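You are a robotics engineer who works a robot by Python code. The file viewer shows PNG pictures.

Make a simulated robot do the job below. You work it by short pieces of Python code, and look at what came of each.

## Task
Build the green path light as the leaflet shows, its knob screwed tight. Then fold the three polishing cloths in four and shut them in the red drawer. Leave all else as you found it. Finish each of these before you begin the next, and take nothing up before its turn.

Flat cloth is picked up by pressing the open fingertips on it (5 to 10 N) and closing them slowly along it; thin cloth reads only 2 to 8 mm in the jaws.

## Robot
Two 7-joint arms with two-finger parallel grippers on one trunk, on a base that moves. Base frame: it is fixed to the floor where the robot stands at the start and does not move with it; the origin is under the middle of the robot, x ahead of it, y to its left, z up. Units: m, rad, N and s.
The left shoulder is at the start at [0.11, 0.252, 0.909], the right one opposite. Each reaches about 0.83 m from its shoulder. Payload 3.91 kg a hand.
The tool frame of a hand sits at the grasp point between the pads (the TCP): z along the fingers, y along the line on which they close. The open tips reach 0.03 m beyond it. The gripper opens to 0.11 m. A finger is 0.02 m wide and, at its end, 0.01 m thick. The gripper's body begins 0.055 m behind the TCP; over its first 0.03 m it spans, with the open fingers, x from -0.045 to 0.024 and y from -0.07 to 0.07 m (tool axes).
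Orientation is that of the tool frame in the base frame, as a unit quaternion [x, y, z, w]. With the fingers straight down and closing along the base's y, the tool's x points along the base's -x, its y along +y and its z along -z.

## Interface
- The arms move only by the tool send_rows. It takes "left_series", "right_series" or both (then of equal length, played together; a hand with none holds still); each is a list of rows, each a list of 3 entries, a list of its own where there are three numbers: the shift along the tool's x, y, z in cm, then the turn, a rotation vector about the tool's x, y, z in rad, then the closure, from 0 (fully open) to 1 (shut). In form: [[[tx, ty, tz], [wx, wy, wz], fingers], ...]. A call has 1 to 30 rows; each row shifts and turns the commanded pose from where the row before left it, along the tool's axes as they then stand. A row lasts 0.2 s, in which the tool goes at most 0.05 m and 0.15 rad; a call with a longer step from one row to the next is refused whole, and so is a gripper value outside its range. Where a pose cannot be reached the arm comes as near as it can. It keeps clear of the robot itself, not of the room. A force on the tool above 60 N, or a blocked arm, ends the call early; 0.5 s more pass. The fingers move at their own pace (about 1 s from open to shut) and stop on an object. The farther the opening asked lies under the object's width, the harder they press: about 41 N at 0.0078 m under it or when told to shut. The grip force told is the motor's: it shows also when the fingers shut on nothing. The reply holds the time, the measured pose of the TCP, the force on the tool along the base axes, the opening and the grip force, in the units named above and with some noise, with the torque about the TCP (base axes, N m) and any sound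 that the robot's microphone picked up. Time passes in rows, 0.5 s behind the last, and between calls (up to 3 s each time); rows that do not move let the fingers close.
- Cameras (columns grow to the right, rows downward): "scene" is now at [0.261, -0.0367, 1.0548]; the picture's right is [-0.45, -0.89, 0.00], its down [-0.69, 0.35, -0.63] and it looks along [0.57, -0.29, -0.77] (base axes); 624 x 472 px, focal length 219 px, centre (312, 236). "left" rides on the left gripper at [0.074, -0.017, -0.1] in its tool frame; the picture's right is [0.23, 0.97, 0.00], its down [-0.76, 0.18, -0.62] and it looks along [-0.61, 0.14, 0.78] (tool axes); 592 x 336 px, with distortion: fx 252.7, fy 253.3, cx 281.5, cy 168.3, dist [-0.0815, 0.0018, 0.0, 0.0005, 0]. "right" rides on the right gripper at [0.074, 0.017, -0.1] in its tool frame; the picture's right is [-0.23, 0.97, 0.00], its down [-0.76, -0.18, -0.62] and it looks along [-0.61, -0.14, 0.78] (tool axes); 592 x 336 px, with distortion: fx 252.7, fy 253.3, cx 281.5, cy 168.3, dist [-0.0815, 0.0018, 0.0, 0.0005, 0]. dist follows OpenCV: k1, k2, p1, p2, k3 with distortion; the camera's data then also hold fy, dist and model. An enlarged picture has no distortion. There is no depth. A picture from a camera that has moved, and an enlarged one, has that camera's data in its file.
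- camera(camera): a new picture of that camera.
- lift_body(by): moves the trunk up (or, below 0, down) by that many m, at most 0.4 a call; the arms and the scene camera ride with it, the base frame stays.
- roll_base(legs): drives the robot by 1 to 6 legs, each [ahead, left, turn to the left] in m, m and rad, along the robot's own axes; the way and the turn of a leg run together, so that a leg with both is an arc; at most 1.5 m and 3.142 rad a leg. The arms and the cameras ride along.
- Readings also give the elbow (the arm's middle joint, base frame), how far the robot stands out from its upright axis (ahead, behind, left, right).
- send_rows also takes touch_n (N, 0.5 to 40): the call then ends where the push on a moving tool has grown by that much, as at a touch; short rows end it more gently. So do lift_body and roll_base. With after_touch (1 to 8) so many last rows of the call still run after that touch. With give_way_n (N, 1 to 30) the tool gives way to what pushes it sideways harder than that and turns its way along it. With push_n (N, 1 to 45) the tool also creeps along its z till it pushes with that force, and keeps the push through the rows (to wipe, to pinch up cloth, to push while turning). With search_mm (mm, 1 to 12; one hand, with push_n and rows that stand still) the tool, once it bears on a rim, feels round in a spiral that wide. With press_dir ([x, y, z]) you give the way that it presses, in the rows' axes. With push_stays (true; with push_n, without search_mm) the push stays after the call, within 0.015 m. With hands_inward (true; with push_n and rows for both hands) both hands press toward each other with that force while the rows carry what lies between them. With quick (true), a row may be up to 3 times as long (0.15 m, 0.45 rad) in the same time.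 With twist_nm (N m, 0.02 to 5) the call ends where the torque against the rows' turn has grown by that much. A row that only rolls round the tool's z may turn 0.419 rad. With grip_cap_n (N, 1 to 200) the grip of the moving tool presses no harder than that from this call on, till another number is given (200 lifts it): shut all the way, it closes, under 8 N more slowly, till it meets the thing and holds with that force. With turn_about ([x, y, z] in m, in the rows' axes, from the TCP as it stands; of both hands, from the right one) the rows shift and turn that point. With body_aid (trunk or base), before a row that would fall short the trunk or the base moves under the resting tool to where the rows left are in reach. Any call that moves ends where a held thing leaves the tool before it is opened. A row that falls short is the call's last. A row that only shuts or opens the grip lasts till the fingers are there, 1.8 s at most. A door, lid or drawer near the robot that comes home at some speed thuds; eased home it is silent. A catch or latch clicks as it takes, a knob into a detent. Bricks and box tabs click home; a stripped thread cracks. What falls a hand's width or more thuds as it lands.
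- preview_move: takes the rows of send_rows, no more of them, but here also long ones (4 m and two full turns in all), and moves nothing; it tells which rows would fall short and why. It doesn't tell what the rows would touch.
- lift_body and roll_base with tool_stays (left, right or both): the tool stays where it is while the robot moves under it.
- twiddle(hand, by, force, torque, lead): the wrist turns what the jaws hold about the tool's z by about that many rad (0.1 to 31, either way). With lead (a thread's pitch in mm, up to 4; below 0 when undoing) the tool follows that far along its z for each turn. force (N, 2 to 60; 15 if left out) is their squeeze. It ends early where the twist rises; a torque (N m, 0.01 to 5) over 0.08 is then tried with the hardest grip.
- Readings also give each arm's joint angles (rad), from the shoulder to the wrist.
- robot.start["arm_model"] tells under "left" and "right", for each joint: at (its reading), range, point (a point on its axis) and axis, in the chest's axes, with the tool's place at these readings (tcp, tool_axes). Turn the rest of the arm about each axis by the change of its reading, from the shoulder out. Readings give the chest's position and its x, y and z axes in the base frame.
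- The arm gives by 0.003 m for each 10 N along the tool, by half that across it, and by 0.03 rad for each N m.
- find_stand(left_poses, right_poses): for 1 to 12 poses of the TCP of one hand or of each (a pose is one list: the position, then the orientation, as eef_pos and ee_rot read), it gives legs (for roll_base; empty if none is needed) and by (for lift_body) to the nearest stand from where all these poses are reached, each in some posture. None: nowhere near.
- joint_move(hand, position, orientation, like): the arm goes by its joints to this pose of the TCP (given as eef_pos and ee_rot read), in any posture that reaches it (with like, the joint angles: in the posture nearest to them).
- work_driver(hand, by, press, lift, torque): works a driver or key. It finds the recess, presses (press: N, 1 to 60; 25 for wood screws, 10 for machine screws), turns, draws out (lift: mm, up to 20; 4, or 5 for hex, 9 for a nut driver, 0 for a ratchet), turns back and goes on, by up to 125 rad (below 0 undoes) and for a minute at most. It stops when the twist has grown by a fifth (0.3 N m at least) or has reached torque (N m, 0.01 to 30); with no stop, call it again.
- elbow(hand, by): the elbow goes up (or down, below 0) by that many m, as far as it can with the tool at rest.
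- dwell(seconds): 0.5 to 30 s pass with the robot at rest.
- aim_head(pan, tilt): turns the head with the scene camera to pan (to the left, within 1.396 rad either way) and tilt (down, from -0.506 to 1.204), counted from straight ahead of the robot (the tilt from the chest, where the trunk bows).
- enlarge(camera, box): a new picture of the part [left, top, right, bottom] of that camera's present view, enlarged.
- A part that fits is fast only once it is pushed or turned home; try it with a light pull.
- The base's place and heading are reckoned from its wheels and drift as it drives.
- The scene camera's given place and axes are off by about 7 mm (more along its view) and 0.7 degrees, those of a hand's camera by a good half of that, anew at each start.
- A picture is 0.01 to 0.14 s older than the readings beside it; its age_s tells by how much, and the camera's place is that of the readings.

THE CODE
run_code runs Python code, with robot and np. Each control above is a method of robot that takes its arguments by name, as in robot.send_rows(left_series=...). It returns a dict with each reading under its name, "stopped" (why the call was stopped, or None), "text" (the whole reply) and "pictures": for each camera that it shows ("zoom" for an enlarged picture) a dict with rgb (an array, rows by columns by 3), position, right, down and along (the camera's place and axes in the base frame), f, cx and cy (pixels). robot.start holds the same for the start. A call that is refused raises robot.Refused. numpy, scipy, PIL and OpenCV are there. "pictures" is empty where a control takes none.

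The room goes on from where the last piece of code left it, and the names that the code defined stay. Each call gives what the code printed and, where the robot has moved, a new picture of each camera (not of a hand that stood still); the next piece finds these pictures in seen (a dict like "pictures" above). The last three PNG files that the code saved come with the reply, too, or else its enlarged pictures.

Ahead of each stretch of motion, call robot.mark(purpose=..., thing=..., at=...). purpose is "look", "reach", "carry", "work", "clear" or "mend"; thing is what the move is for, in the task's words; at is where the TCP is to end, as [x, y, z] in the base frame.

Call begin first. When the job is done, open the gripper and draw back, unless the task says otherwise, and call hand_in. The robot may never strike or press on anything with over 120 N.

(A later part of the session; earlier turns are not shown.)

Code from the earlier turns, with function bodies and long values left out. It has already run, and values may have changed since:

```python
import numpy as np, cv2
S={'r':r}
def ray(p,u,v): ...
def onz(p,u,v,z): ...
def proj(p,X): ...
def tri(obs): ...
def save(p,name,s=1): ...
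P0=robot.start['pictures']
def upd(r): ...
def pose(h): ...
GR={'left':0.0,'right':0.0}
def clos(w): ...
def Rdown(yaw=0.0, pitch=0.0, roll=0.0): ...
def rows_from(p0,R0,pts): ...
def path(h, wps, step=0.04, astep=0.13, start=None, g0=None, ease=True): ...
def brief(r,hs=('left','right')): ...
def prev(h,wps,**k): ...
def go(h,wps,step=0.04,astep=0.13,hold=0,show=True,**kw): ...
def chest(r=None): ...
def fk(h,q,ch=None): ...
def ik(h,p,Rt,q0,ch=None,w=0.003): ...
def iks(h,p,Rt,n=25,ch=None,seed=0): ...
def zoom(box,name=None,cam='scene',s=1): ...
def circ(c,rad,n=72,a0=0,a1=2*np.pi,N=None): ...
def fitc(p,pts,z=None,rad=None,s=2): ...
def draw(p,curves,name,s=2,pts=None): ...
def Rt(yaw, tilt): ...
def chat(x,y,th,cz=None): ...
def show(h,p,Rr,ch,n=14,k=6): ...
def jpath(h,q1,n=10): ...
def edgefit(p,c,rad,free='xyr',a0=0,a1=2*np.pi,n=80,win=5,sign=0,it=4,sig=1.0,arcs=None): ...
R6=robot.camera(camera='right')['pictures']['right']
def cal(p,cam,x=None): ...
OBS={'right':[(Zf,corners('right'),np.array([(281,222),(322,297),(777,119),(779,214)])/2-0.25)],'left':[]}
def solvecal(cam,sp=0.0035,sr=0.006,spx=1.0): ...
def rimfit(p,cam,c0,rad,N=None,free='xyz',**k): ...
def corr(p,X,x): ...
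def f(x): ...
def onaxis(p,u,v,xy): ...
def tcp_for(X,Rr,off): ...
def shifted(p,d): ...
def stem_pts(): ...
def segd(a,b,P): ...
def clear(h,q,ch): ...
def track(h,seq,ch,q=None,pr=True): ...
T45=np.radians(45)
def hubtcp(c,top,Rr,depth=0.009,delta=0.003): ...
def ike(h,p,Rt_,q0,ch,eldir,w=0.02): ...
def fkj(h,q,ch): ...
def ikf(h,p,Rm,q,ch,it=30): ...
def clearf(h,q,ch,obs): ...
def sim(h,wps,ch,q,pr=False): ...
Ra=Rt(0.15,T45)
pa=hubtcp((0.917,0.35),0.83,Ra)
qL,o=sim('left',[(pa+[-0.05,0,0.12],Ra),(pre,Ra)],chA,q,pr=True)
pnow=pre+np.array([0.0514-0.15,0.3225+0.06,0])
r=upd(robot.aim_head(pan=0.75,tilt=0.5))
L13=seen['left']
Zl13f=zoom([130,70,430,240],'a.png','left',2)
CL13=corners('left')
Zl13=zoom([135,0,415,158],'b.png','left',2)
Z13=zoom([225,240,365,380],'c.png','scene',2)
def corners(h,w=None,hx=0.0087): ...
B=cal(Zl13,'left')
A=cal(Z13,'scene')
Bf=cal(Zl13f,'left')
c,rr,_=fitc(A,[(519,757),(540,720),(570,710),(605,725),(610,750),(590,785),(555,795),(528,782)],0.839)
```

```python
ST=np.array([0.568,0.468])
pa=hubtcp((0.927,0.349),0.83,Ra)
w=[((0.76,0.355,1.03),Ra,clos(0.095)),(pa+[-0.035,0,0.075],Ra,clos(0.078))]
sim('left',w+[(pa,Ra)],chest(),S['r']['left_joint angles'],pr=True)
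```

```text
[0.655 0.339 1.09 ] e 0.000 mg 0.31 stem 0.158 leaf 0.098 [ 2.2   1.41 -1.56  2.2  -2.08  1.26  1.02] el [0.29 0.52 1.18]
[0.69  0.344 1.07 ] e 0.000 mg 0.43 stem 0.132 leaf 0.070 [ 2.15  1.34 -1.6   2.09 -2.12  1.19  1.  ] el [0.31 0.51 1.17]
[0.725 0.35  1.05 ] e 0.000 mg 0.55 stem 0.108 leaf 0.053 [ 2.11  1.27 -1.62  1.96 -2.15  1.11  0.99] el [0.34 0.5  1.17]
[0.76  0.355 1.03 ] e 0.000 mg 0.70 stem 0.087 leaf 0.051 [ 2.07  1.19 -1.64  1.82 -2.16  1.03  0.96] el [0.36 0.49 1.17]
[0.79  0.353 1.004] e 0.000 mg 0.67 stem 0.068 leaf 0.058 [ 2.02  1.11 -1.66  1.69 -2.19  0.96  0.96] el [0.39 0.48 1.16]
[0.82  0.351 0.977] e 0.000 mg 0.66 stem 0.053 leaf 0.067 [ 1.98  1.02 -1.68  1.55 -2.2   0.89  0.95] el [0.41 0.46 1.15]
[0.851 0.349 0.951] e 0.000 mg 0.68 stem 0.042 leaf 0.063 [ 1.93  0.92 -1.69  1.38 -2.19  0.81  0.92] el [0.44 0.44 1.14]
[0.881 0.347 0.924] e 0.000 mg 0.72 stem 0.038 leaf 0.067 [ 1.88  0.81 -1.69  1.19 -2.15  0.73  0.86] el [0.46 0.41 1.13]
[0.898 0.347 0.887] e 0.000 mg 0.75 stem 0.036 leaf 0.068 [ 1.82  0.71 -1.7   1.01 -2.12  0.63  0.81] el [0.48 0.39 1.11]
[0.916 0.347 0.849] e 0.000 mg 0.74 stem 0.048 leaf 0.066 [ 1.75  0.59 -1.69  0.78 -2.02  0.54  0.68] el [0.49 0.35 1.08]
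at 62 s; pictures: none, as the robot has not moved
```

```python
def go(h,wps,step=0.04,astep=0.13,hold=0,show=True,**kw):
    pts=path(h,wps,step,astep); p0,R0=pose(h); rows=rows_from(p0,R0,pts)
    rows+=[[[0,0,0],[0,0,0],pts[-1][2]] for _ in range(hold)]
    for i in range(0,len(rows),30):
        r=upd(robot.send_rows(**{h+'_series':rows[i:i+30]},**kw)); GR[h]=rows[i:i+30][-1][2]
        r['bad']=bool(r['stopped']) or 'out of reach' in r['text']
        if r['bad']: break
    if show or r['bad']: brief(r,(h,))
    return r
def zat(cam,X,half,name=None,s=2):
    p=cal(robot.camera(camera=cam)['pictures'][cam],cam); u,v=proj(p,X)[0]; H,W=p['rgb'].shape[:2]
    hu,hv=half*W/H,half
    hu=min(hu,W/2);hv=min(hv,H/2); u=np.clip(u,hu,W-hu); v=np.clip(v,hv,H-hv)
    return cal(zoom([u-hu,v-hv,u+hu,v+hv],name,cam,s),cam)
r=go('left',w,step=0.04,hold=1)
print(clearf('left',np.array(r['left_joint angles']),chest(),stem_pts()))
B14=zat('left',[0.927,0.349,0.83],110,'a.png')
```

```text
left p [0.8808 0.3472 0.9249] z [ 0.699  0.105 -0.708] y [ 0.148 -0.989 -0.002] F [0.1, 0.2, 0.1] T [-0.03, 0.01, -0.03] w 0.078 gf 0.1 el [0.4591, 0.4128, 1.126]
  >> left joints allow a turn about the tool's z of: [4.189, -2.793]
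(np.float64(0.038404665021346346), np.float64(0.06704140577233222))
at 65 s; pictures: scene, left, a.png
```

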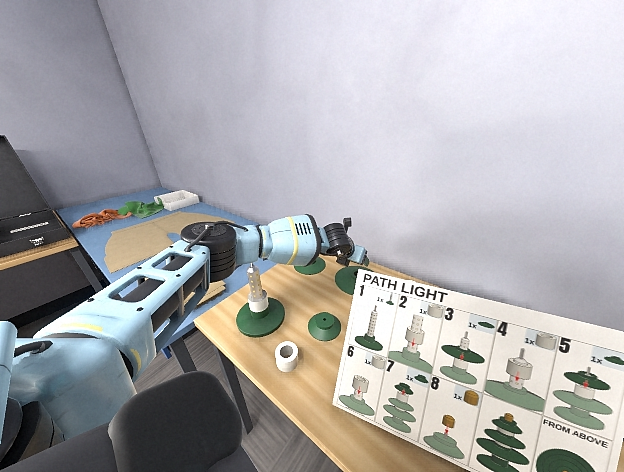

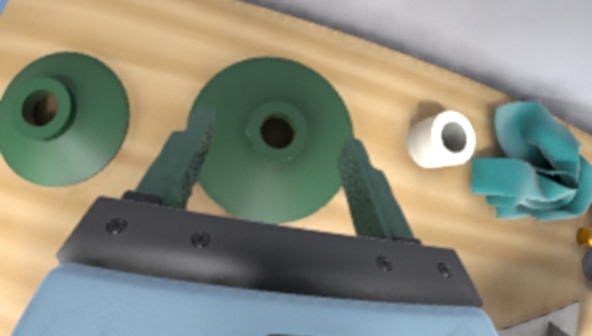

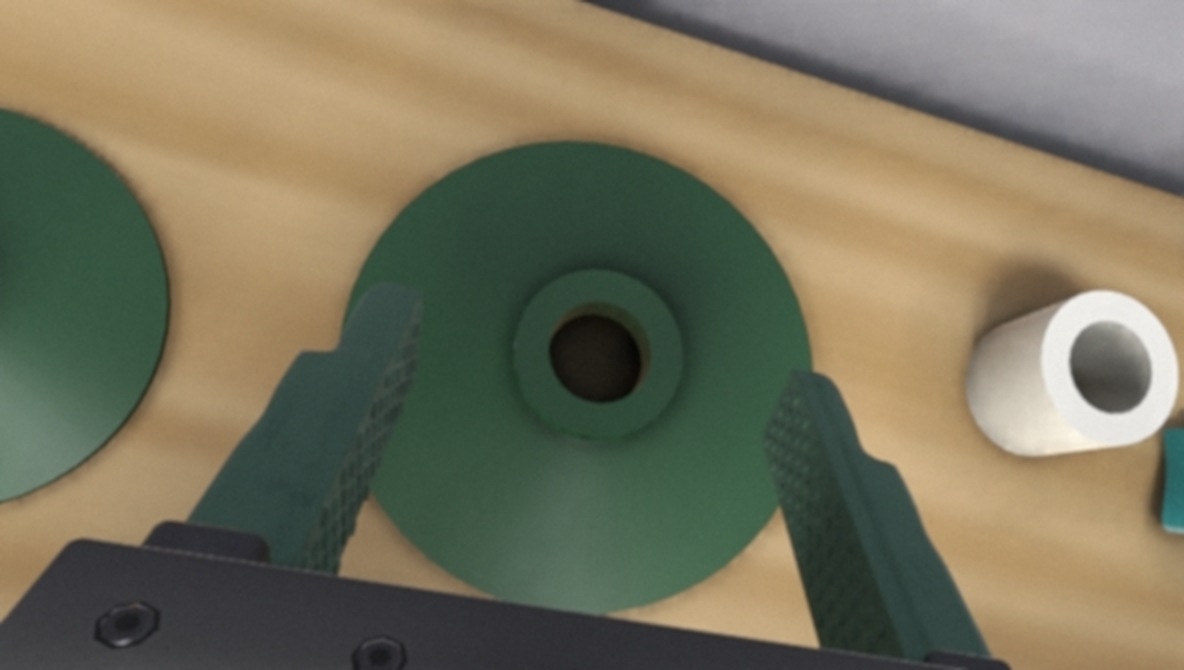

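```python
c,rr,_=fitc(B14,[(514,355),(540,292),(600,268),(660,294),(683,353),(660,412),(600,437),(540,414)],0.83); print(edgefit(B14,c,rr,win=2),edgefit(B14,c,0.0275,free='xyz',win=2))
c,rr,_=fitc(B14,[(549,355),(565,315),(600,302),(636,317),(650,352),(636,388),(600,403),(565,390)],0.83); print(c,rr)
print('rim',edgefit(B14,[0.927,0.349,0.801],0.088,win=8))
print(tri([(B14,599/2-.25,353/2-.25),(B,698/2-.25,119/2-.25)]))
c,rr,_=fitc(B14,[(1042,360),(1060,308),(1105,291),(1155,315),(1177,375),(1160,428),(1115,445),(1062,418)],0.839); print('sl3',edgefit(B14,c,0.0275,free='xyz',win=3))
p,Rr=pose('left'); cs=corners('left'); print(cs, proj(B14,cs)*2+.5)
```

```text
(array([0.9265, 0.3482, 0.83  ]), np.float64(0.027424822503432558), 0.20696184491668382) (array([0.9267, 0.3481, 0.8294]), 0.0275, 0.21608255412175098)
[0.9265 0.348  0.83  ] 0.016614108447926403
rim (array([0.9275, 0.3483, 0.801 ]), np.float64(0.08692253150744722), 0.24695425384783204)
(array([0.9237, 0.3487, 0.8382]), [0.0001, 0.0001])
sl3 (array([0.9813, 0.1772, 0.8392]), 0.0275, 0.2353979442109193)
[[0.9021 0.3898 0.9099]
 [0.8899 0.388  0.8976]
 [0.9136 0.3127 0.9098]
 [0.9014 0.3109 0.8975]] [[424.9842 294.691 ]
 [419.1156 368.2573]
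 [792.7467 371.391 ]
 [763.4019 434.9203]]
at 65 s; pictures: none, as the robot has not moved
```

```python
hc=(0.9265,0.3483)
pa=hubtcp(hc,0.831,Ra)
r=go('left',[(pa+[0,0,0.02],Ra,clos(0.068),0.03)],show=False)
r=go('left',[(pa+[0,0,-0.009],Ra,None,0.0025)],touch_n=2.5)
print(corners('left'))
B15=zat('left',[*hc,0.83],80,'a.png')
```

```text
STOPPED: stopped in row 12 (left hand): the force on the tool changed by as much as was asked; the commanded pose now lies on the row's line, as far along as the tool got
left p [0.9157 0.3465 0.8443] z [ 0.698  0.108 -0.708] y [ 0.15  -0.989 -0.003] F [-0.1, -0.2, 0.1] T [0.0, -0.03, 0.0] w 0.0681 gf 0.0 el [0.492, 0.353, 1.078]
  >> left joints allow a turn about the tool's z of: [3.84, -2.793]
  >> stopped in row 12 (left hand): the force on the tool changed by as much as was asked; the commanded pose now lies on the row's line, as far along as the tool got
[[0.9376 0.3843 0.8293]
 [0.9254 0.3825 0.817 ]
 [0.9478 0.317  0.8291]
 [0.9356 0.3152 0.8168]]
at 69 s; pictures: scene, left, a.png
```

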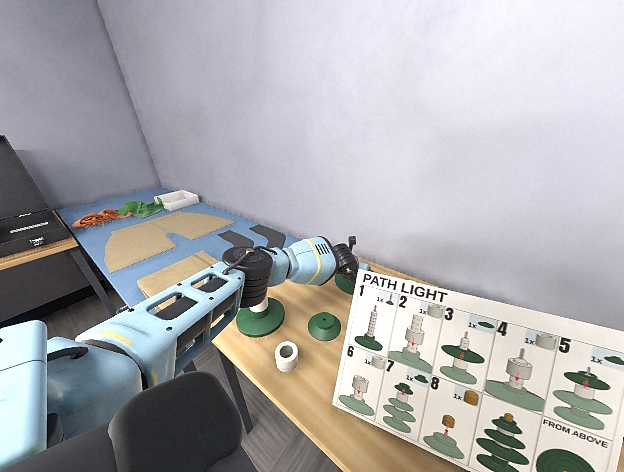

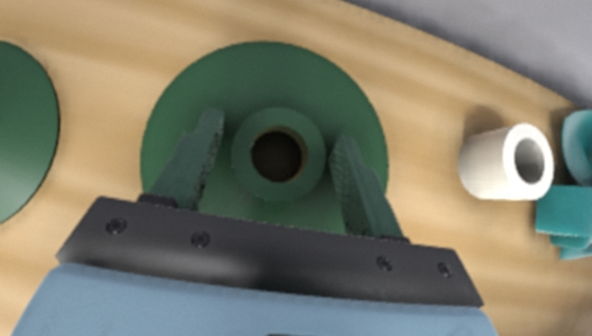

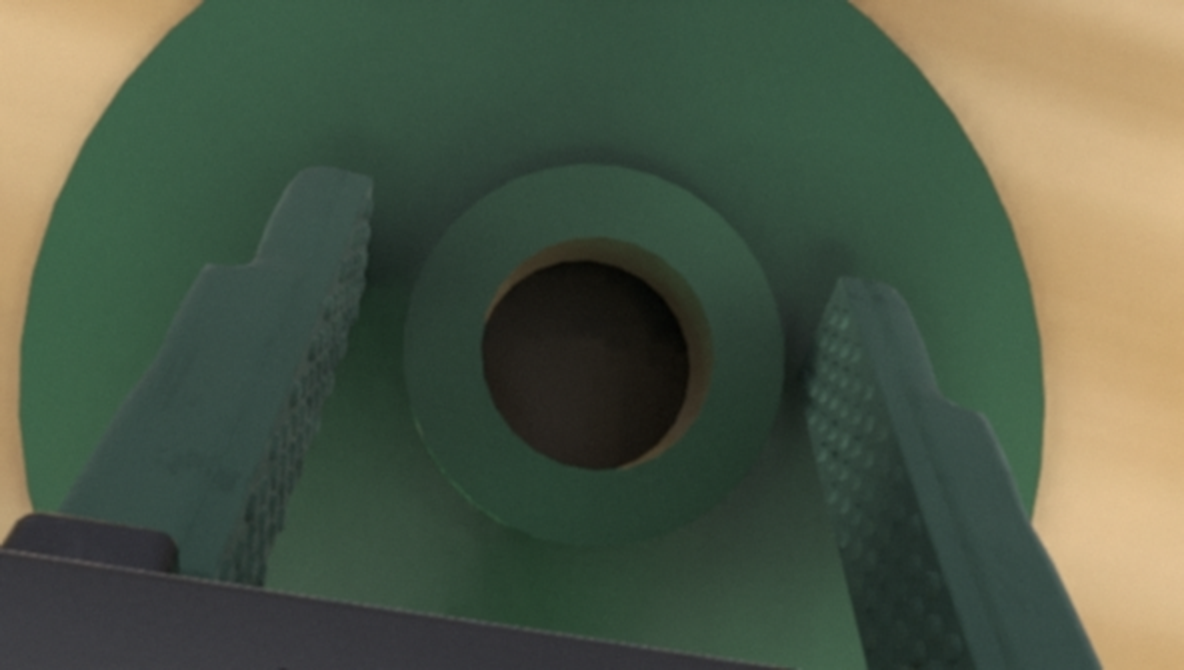

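```python
c,rr,_=fitc(B15,[(404,350),(460,212),(595,163),(730,220),(785,355),(725,492),(595,545),(470,497)],rad=0.0275); a=edgefit(B15,c,0.0275,free='xyz',win=3); print(a)
p,Rr=pose('left'); print('in tool',Rr.inv().apply(a[0]-p))
r=go('left',[(p+[0,0,0.002],None,None),(None,None,1.0)],grip_cap_n=28,hold=1)
robot.mark(purpose="carry", thing="large green shade", at=hubtcp(ST,0.904,Ra).tolist())
p,Rr=pose('left')
r=go('left',[(p+[-0.005,0,0.03],None,None,0.012)],hold=2)
B16=zat('left',[*hc,0.86],140,'a.png')
```

```text
(array([0.9258, 0.3474, 0.8272]), 0.0275, 0.28019564174236844)
in tool [-0.0049  0.0007  0.0192]
left p [0.9157 0.3467 0.8459] z [ 0.701  0.11  -0.705] y [ 0.151 -0.989 -0.004] F [0.0, -0.2, -0.1] T [0.0, -0.02, 0.0] w 0.0552 gf 24.1 el [0.4911, 0.3541, 1.079]
  >> left joints allow a turn about the tool's z of: [3.84, -2.793]
left p [0.9101 0.3474 0.8754] z [ 0.701  0.112 -0.705] y [ 0.152 -0.988 -0.006] F [0.2, -0.1, -2.2] T [0.0, 0.04, -0.01] w 0.0552 gf 24.8 el [0.484, 0.373, 1.0949]
  >> left joints allow a turn about the tool's z of: [3.84, -2.793]
at 72 s; pictures: scene, left, a.png
```

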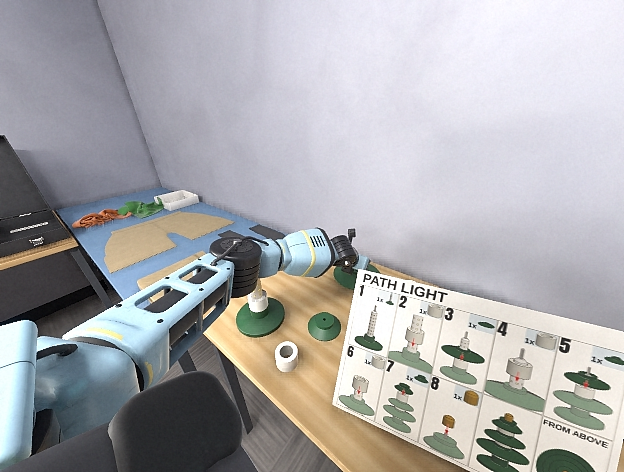

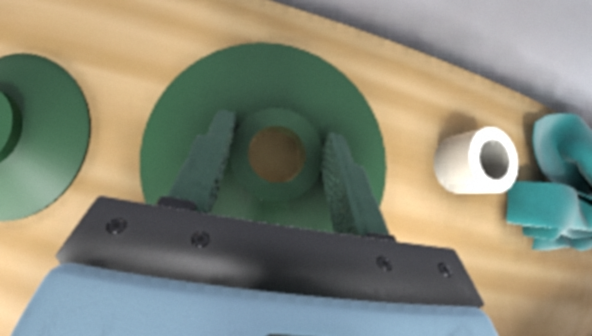

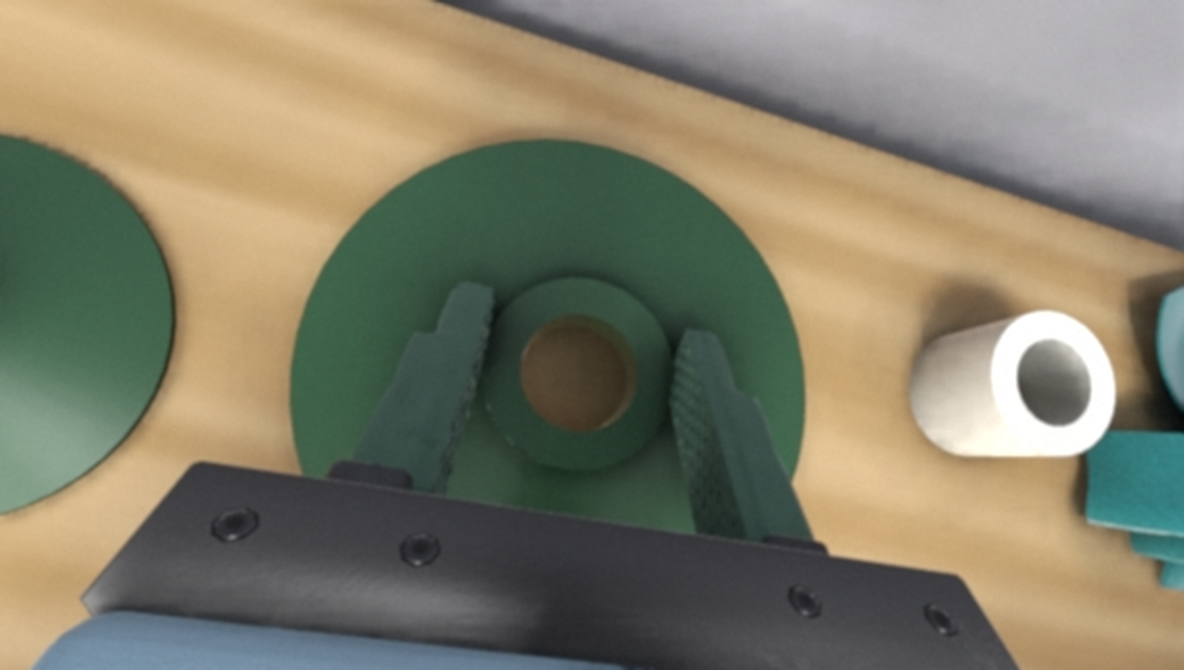

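```python
c,rr,_=fitc(B16,[(521,372),(540,330),(578,315),(618,330),(637,374),(620,416),(580,432),(538,415)],rad=0.01675); p,Rr=pose('left'); print(Rr.inv().apply(c-p))
c2,_,_=fitc(B16,[(510,305),(580,277),(645,303),(669,370),(645,442),(580,470),(515,445)],rad=0.0275); print(Rr.inv().apply(c2-p))
a=edgefit(B16,c2-[0,0,0.027],0.087,free='xyz',win=8,arcs=[(-1.7,2.0)]); print(a,c2)
HT=Rr.inv().apply((c+c2)/2-p)
Rb=Rt(0.25,T45)
w=[(tcp_for([0.87,0.36,0.97],Ra,HT),Ra),(tcp_for([0.76,0.39,1.07],Ra,HT),Ra),(tcp_for([0.66,0.44,1.085],Rb,HT),Rb),(tcp_for([*ST,1.075],Rb,HT),Rb,None,0.025)]
sim('left',w+[(tcp_for([*ST,0.904],Rb,HT),Rb)],chest(),S['r']['left_joint angles'],pr=True)
```

```text
[-0.0064 -0.0001  0.0204]
[-0.0062 -0.0004  0.0209]
(array([0.9211, 0.3498, 0.8281]), 0.087, 0.19645033129929132) [0.9203 0.3495 0.8563]
[0.893 0.351 0.913] e 0.000 mg 0.73 stem 0.036 leaf 0.071 [ 1.84  0.76 -1.66  1.09 -2.13  0.7   0.8 ] el [0.47 0.4  1.12]
[0.877 0.355 0.951] e 0.000 mg 0.73 stem 0.043 leaf 0.076 [ 1.91  0.85 -1.65  1.23 -2.13  0.78  0.81] el [0.45 0.42 1.13]
[0.86  0.358 0.989] e 0.000 mg 0.76 stem 0.058 leaf 0.087 [ 1.97  0.92 -1.64  1.34 -2.11  0.86  0.81] el [0.44 0.44 1.15]
[0.833 0.366 1.014] e 0.000 mg 0.76 stem 0.068 leaf 0.095 [ 2.02  1.01 -1.63  1.48 -2.1   0.92  0.82] el [0.41 0.46 1.16]
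[0.805 0.373 1.039] e 0.000 mg 0.78 stem 0.083 leaf 0.088 [ 2.06  1.1  -1.61  1.6  -2.09  0.99  0.82] el [0.39 0.48 1.17]
[0.778 0.381 1.064] e 0.000 mg 0.80 stem 0.100 leaf 0.092 [ 2.11  1.18 -1.6   1.7  -2.06  1.05  0.81] el [0.37 0.49 1.18]
[0.75  0.388 1.089] e 0.000 mg 0.73 stem 0.120 leaf 0.107 [ 2.16  1.25 -1.57  1.79 -2.02  1.11  0.79] el [0.34 0.5  1.18]
[0.717 0.405 1.094] e 0.000 mg 0.63 stem 0.128 leaf 0.122 [ 2.18  1.35 -1.57  1.89 -2.02  1.15  0.81] el [0.31 0.51 1.18]
[0.684 0.421 1.099] e 0.000 mg 0.54 stem 0.138 leaf 0.142 [ 2.2   1.45 -1.55  1.98 -2.01  1.19  0.81] el [0.28 0.52 1.17]
[0.65  0.437 1.104] e 0.000 mg 0.46 stem 0.149 leaf 0.166 [ 2.22  1.55 -1.54  2.05 -2.    1.22  0.81] el [0.25 0.53 1.17]
[0.627 0.444 1.102] e 0.000 mg 0.40 stem 0.153 leaf 0.180 [ 2.22  1.63 -1.53  2.11 -1.99  1.22  0.79] el [0.22 0.53 1.16]
[0.604 0.451 1.099] e 0.000 mg 0.35 stem 0.157 leaf 0.196 [ 2.23  1.7  -1.53  2.16 -1.97  1.22  0.76] el [0.2  0.53 1.16]
[0.581 0.458 1.097] e 0.000 mg 0.30 stem 0.164 leaf 0.213 [ 2.23  1.78 -1.52  2.21 -1.95  1.21  0.73] el [0.17 0.53 1.15]
[0.558 0.465 1.094] e 0.000 mg 0.26 stem 0.173 leaf 0.231 [ 2.24  1.86 -1.52  2.25 -1.93  1.21  0.69] el [0.15 0.52 1.14]
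[0.558 0.465 1.051] e 0.000 mg 0.24 stem 0.139 leaf 0.220 [ 2.19  1.89 -1.62  2.28 -2.03  1.09  0.73] el [0.14 0.52 1.14]
[0.558 0.465 1.009] e 0.000 mg 0.24 stem 0.110 leaf 0.212 [ 2.14  1.9  -1.74  2.28 -2.16  0.97  0.8 ] el [0.13 0.52 1.14]
[0.558 0.465 0.966] e 0.000 mg 0.25 stem 0.086 leaf 0.205 [ 2.11  1.89 -1.86  2.26 -2.31  0.86  0.89] el [0.14 0.52 1.14]
[0.558 0.465 0.923] e 0.000 mg 0.29 stem 0.071 leaf 0.200 [ 2.08  1.86 -1.99  2.22 -2.47  0.77  1.02] el [0.15 0.52 1.14]
at 72 s; pictures: none, as the robot has not moved
```

```python
r=go('left',w,step=0.035,hold=2)
if not r['bad']:
    B17=zat('left',[*ST,1.05],70,'a.png'); A17=zat('scene',[*ST,1.02],45,'b.png')
```

```text
left p [0.5599 0.465  1.0952] z [ 0.687  0.172 -0.706] y [ 0.243 -0.97  -0.   ] F [0.1, 0.0, -2.3] T [-0.01, 0.01, -0.01] w 0.0552 gf 24.0 el [0.1459, 0.522, 1.1451]
  >> left joints allow a turn about the tool's z of: [3.665, -2.269]
at 76 s; pictures: scene, left, a.png, b.png
```

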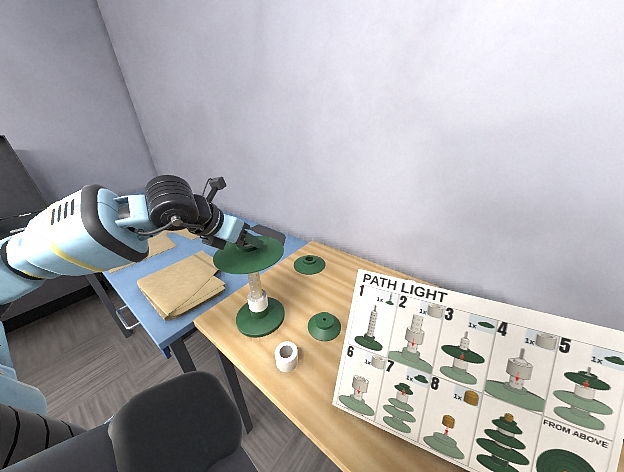

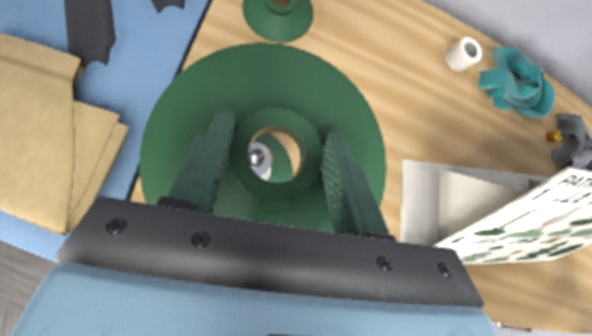

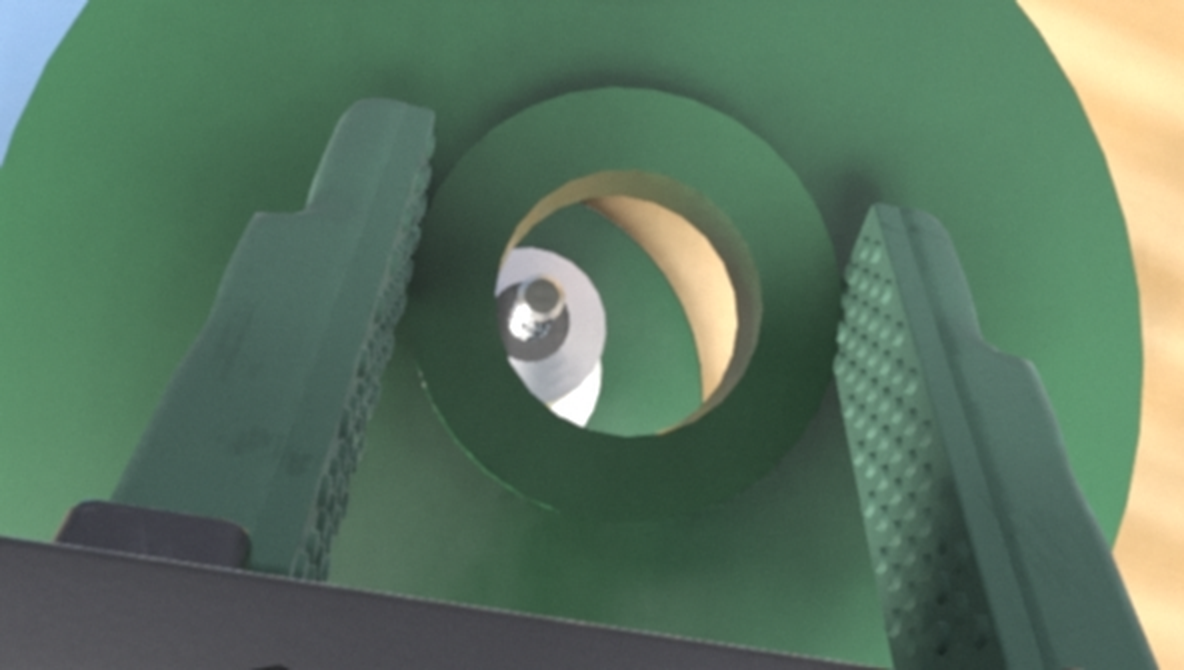

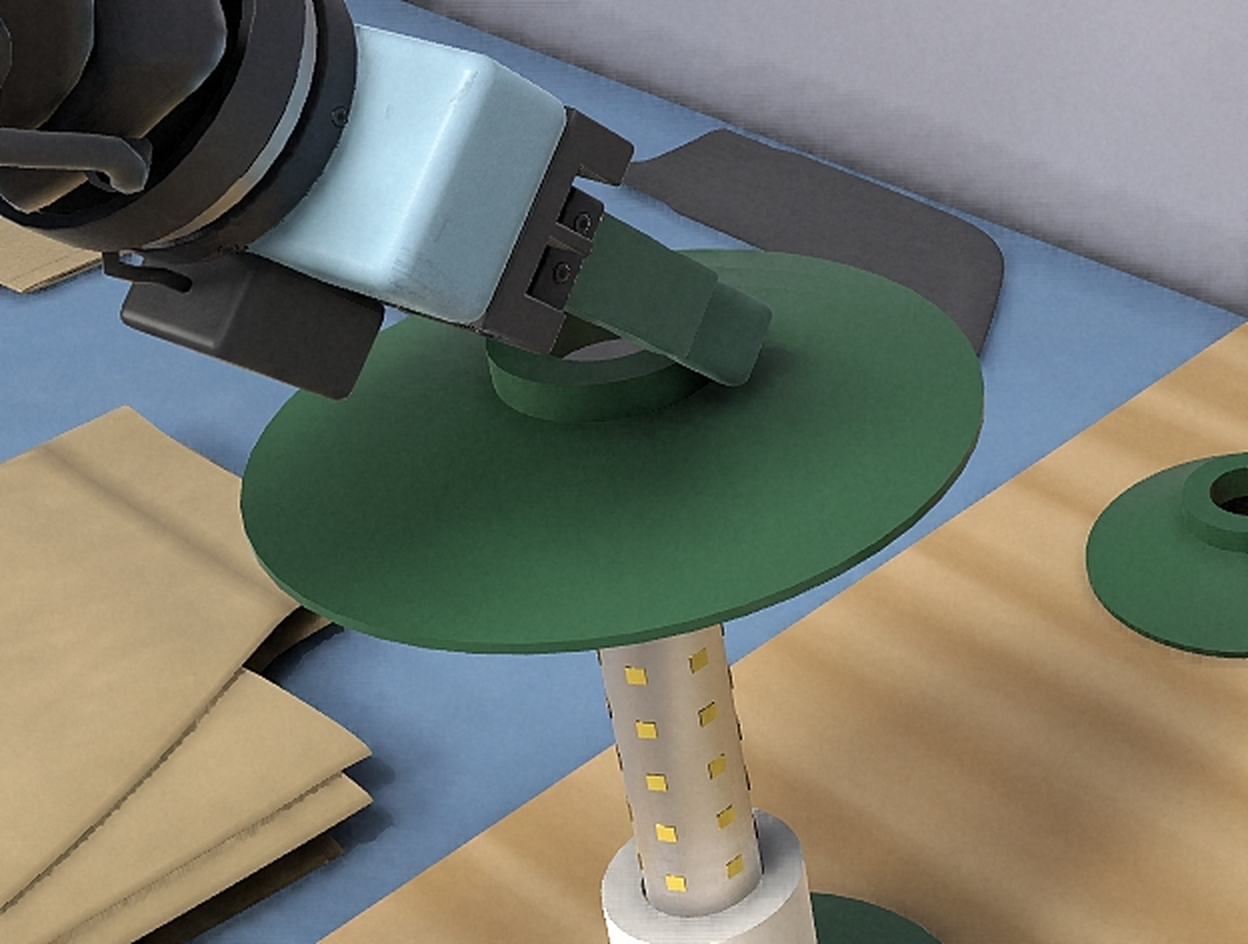

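```python
tip=onz(B17,541/2-.25,294/2-.25,1.0235); foot=onz(B17,533/2-.25,320/2-.25,0.994); print(tip,foot)
c,rr,_=fitc(B17,[(496,300),(535,205),(625,169),(720,205),(762,305),(720,402),(630,436),(540,402)],rad=0.01675); p,Rr=pose('left'); print(c,Rr.inv().apply(c-p),HT)
HT=Rr.inv().apply(c-p); ST=(tip[:2]+foot[:2])/2
r=go('left',[(tcp_for([*ST,1.06],Rb,HT),Rb,None,0.015),(tcp_for([*ST,1.014],Rb,HT),Rb,None,0.015)],hold=2)
B18=zat('left',[*ST,1.02],55,'a.png'); A18=zat('scene',[*ST,1.01],35,'b.png')
```

```text
[0.5755 0.4784 1.0235] [0.5755 0.4777 0.994 ]
[0.5696 0.4679 1.0776] [-0.0053 -0.0004  0.0196] [-0.0063 -0.0003  0.0206]
left p [0.5644 0.4757 1.0316] z [ 0.683  0.178 -0.708] y [ 0.252 -0.968 -0.001] F [0.2, 0.0, -2.4] T [-0.02, 0.02, -0.02] w 0.0552 gf 24.3 el [0.1371, 0.521, 1.147]
  >> left joints allow a turn about the tool's z of: [3.84, -2.269]
at 78 s; pictures: scene, left, a.png, b.png
```

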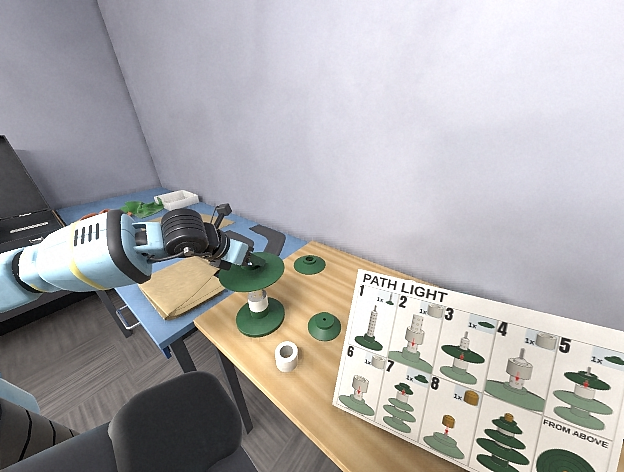

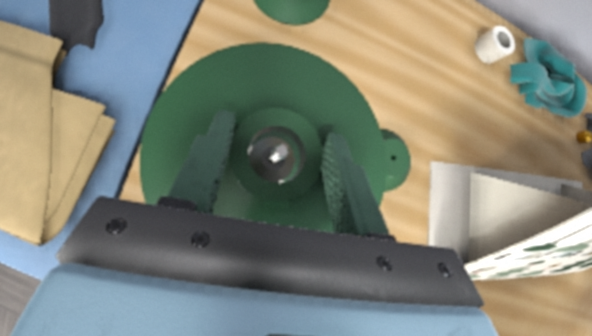

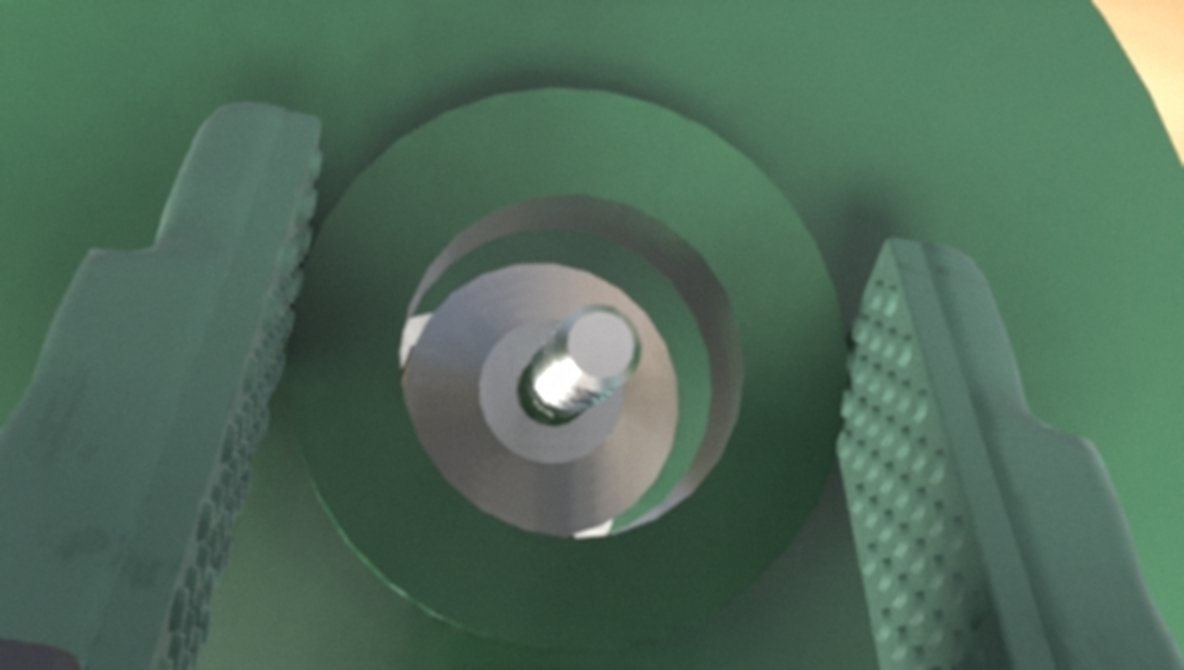

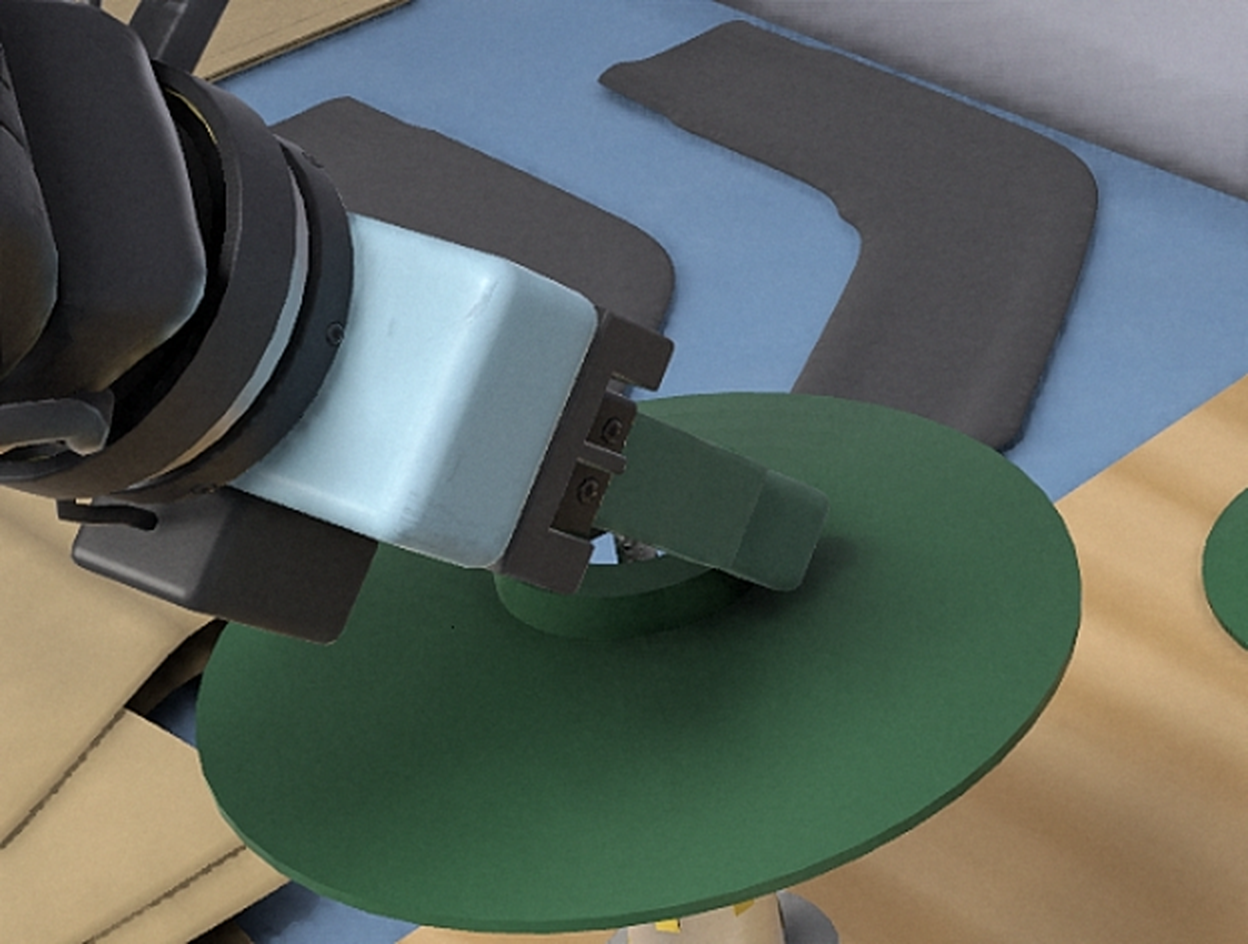

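```python
p,Rr=pose('left')
sh=fitc(B18,[(405,385),(440,305),(535,262),(625,290),(678,400),(650,490),(560,536),(450,485)],rad=0.0155)[0]
hl=fitc(B18,[(400,365),(450,240),(570,194),(690,240),(743,370),(700,485),(590,538)],rad=0.01675)[0]
print(sh,hl,p+Rr.apply(HT),onz(B18,601/2-.25,342/2-.25,1.0235))
ST=sh[:2]; HT=Rr.inv().apply(hl-p)
r=go('left',[(tcp_for([*ST,1.012],Rb,HT),Rb,None,0.005),(tcp_for([*ST,0.915],Rb,HT),Rb,None,0.005),(tcp_for([*ST,0.897],Rb,HT),Rb,None,0.0025)],touch_n=3.5)
p,Rr=pose('left'); print('top',p+Rr.apply(HT))
A19=zat('scene',[*ST,0.92],50,'b.png')
```

```text
[0.5744 0.4782 0.9885] [0.574  0.4785 1.0141] [0.574  0.4787 1.014 ] [0.5748 0.4779 1.0235]
STOPPED: stopped in row 27 (left hand): the force on the tool changed by as much as was asked; the commanded pose now lies on the row's line, as far along as the tool got
left p [0.5647 0.4753 0.923 ] z [ 0.683  0.171 -0.71 ] y [ 0.241 -0.971 -0.002] F [-0.1, 0.1, -2.0] T [-0.03, 0.03, -0.03] w 0.0537 gf 23.2 el [0.1501, 0.5232, 1.1451]
  >> left joints allow a turn about the tool's z of: [4.712, -2.443]
  >> stopped in row 27 (left hand): the force on the tool changed by as much as was asked; the commanded pose now lies on the row's line, as far along as the tool got
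top [0.5742 0.478  0.9055]
at 84 s; pictures: scene, left, b.png
```

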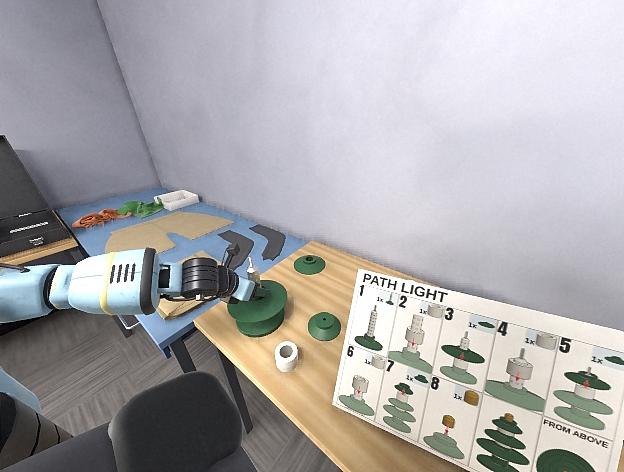

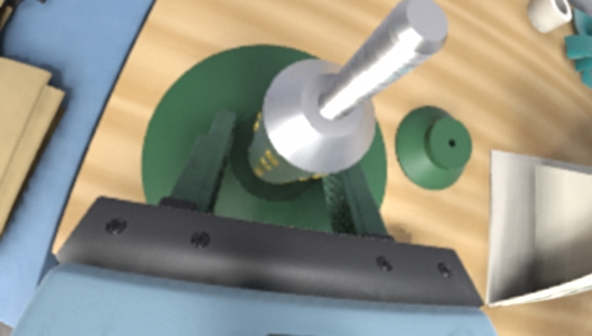

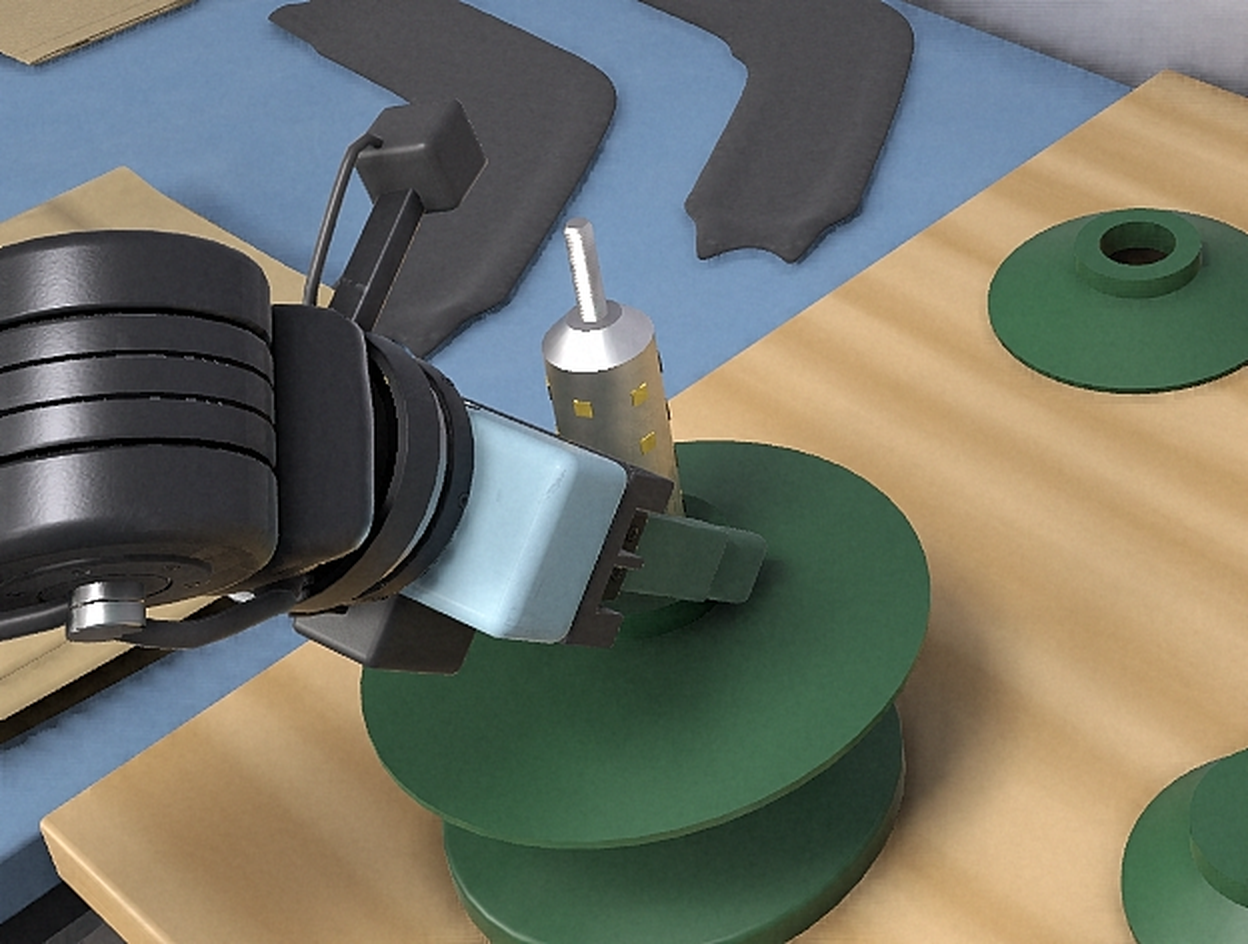

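```python
p,Rr=pose('left'); zt=Rr.apply([0,0,1])
s1=np.array([0.539,0.312,0.83]); Rs=Rt(0.2,T45); tcp1=s1-0.008*Rs.apply([0,0,1])
w=[(p-0.055*zt+[-0.015,0,0],None,clos(0.085),0.025),((0.495,0.39,0.97),Rs),(tcp1+[-0.045,-0.008,0.085],Rs,clos(0.085))]
q,o=sim('left',w+[(tcp1,Rs)],chest(),S['r']['left_joint angles'],pr=True)
if o[0]<0.002:
    robot.mark(purpose="clear", thing="large green shade", at=(p-0.055*zt).tolist())
    go('left',[(None,None,clos(0.075))],show=False)
    robot.mark(purpose="reach", thing="second white sleeve", at=tcp1.tolist())
    r=go('left',w,step=0.035,hold=1)
    B20=zat('left',s1,110,'a.png'); A20=zat('scene',[*ST,0.92],50,'b.png')
```

```text
[0.547 0.472 0.936] e 0.000 mg 0.27 stem 0.091 leaf 0.213 [ 2.04  1.91 -1.91  2.24 -2.39  0.77  0.94] el [0.13 0.52 1.15]
[0.53  0.469 0.949] e 0.000 mg 0.21 stem 0.112 leaf 0.222 [ 2.03  1.97 -1.86  2.3  -2.35  0.79  0.89] el [0.11 0.51 1.15]
[0.512 0.466 0.962] e 0.000 mg 0.16 stem 0.133 leaf 0.233 [ 2.02  2.04 -1.82  2.36 -2.3   0.81  0.84] el [0.09 0.51 1.15]
[0.504 0.428 0.966] e 0.000 mg 0.04 stem 0.153 leaf 0.213 [ 2.04  2.04 -1.84  2.47 -2.38  0.88  0.94] el [0.09 0.51 1.15]
[0.495 0.39  0.97 ] e 0.027 mg 0.04 stem 0.149 leaf 0.203 [ 1.99  2.   -1.78  2.47 -2.27  0.85  0.9 ] el [0.1  0.51 1.15]
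[0.493 0.361 0.954] e 0.042 mg 0.04 stem 0.141 leaf 0.181 [ 1.94  1.92 -1.82  2.47 -2.36  0.83  1.01] el [0.12 0.52 1.16]
[0.491 0.332 0.937] e 0.054 mg 0.04 stem 0.139 leaf 0.156 [ 1.89  1.82 -1.87  2.47 -2.49  0.83  1.16] el [0.16 0.52 1.16]
[0.488 0.303 0.921] e 0.064 mg 0.00 stem 0.144 leaf 0.129 [ 2.6   1.82 -2.57  2.47 -2.53  0.98  1.11] el [0.17 0.52 1.1 ]
[0.511 0.307 0.878] e 0.048 mg 0.00 stem 0.147 leaf 0.123 [ 2.55  1.74 -2.57  2.47 -2.53  1.    1.2 ] el [0.19 0.53 1.12]
[0.533 0.311 0.836] e 0.059 mg 0.00 stem 0.126 leaf 0.097 [ 2.44  1.52 -2.57  2.36 -2.53  0.92  1.37] el [0.25 0.53 1.15]
at 84 s; pictures: none, as the robot has not moved
```

```python
for tl,yw in ((32,0.2),(32,-0.2),(35,-0.3)):
    Rs=Rt(yw,np.radians(tl)); tcp1=s1-0.013*Rs.apply([0,0,1])
    w=[(p-0.05*zt+[-0.005,0,0],None,clos(0.085),0.025),((0.515,0.41,0.975),Rt((yw+0.25)/2,np.radians(38))),(tcp1+[-0.012,0.0,0.085],Rs,clos(0.085))]
    q,o=sim('left',w+[(tcp1,Rs),(tcp1+[0,0,0.12],Rs),((0.55,0.42,1.09),Rs),((0.565,0.478,1.09),Rs),((0.565,0.478,0.94),Rs)],chest(),S['r']['left_joint angles']); print(tl,yw,o)
```

```text
32 0.2 (np.float64(0.01886039627196462), np.float64(0.0058425932579386775), np.float64(0.056779115309507924), np.float64(0.08135059433353536))
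32 -0.2 (np.float64(5.389196304340692e-05), np.float64(0.02477136963803428), np.float64(0.056722132594029404), np.float64(0.11195467648309071))
35 -0.3 (np.float64(7.25521749670324e-05), np.float64(0.03915511419350137), np.float64(0.060523583921576876), np.float64(0.12228056237063684))
at 84 s; pictures: none, as the robot has not moved
```

```python
Rnow=robot.camera(camera='right')['pictures']['right']
Zb=zoom([0,200,200,330],'a.png','right',2)
save(R6['rgb'][200:336,0:200].copy(),'b.png',5); save(P0['scene']['rgb'][380:472,300:440].copy(),'c.png',6)
```

```text
at 84 s; pictures: a.png, b.png, c.png
```

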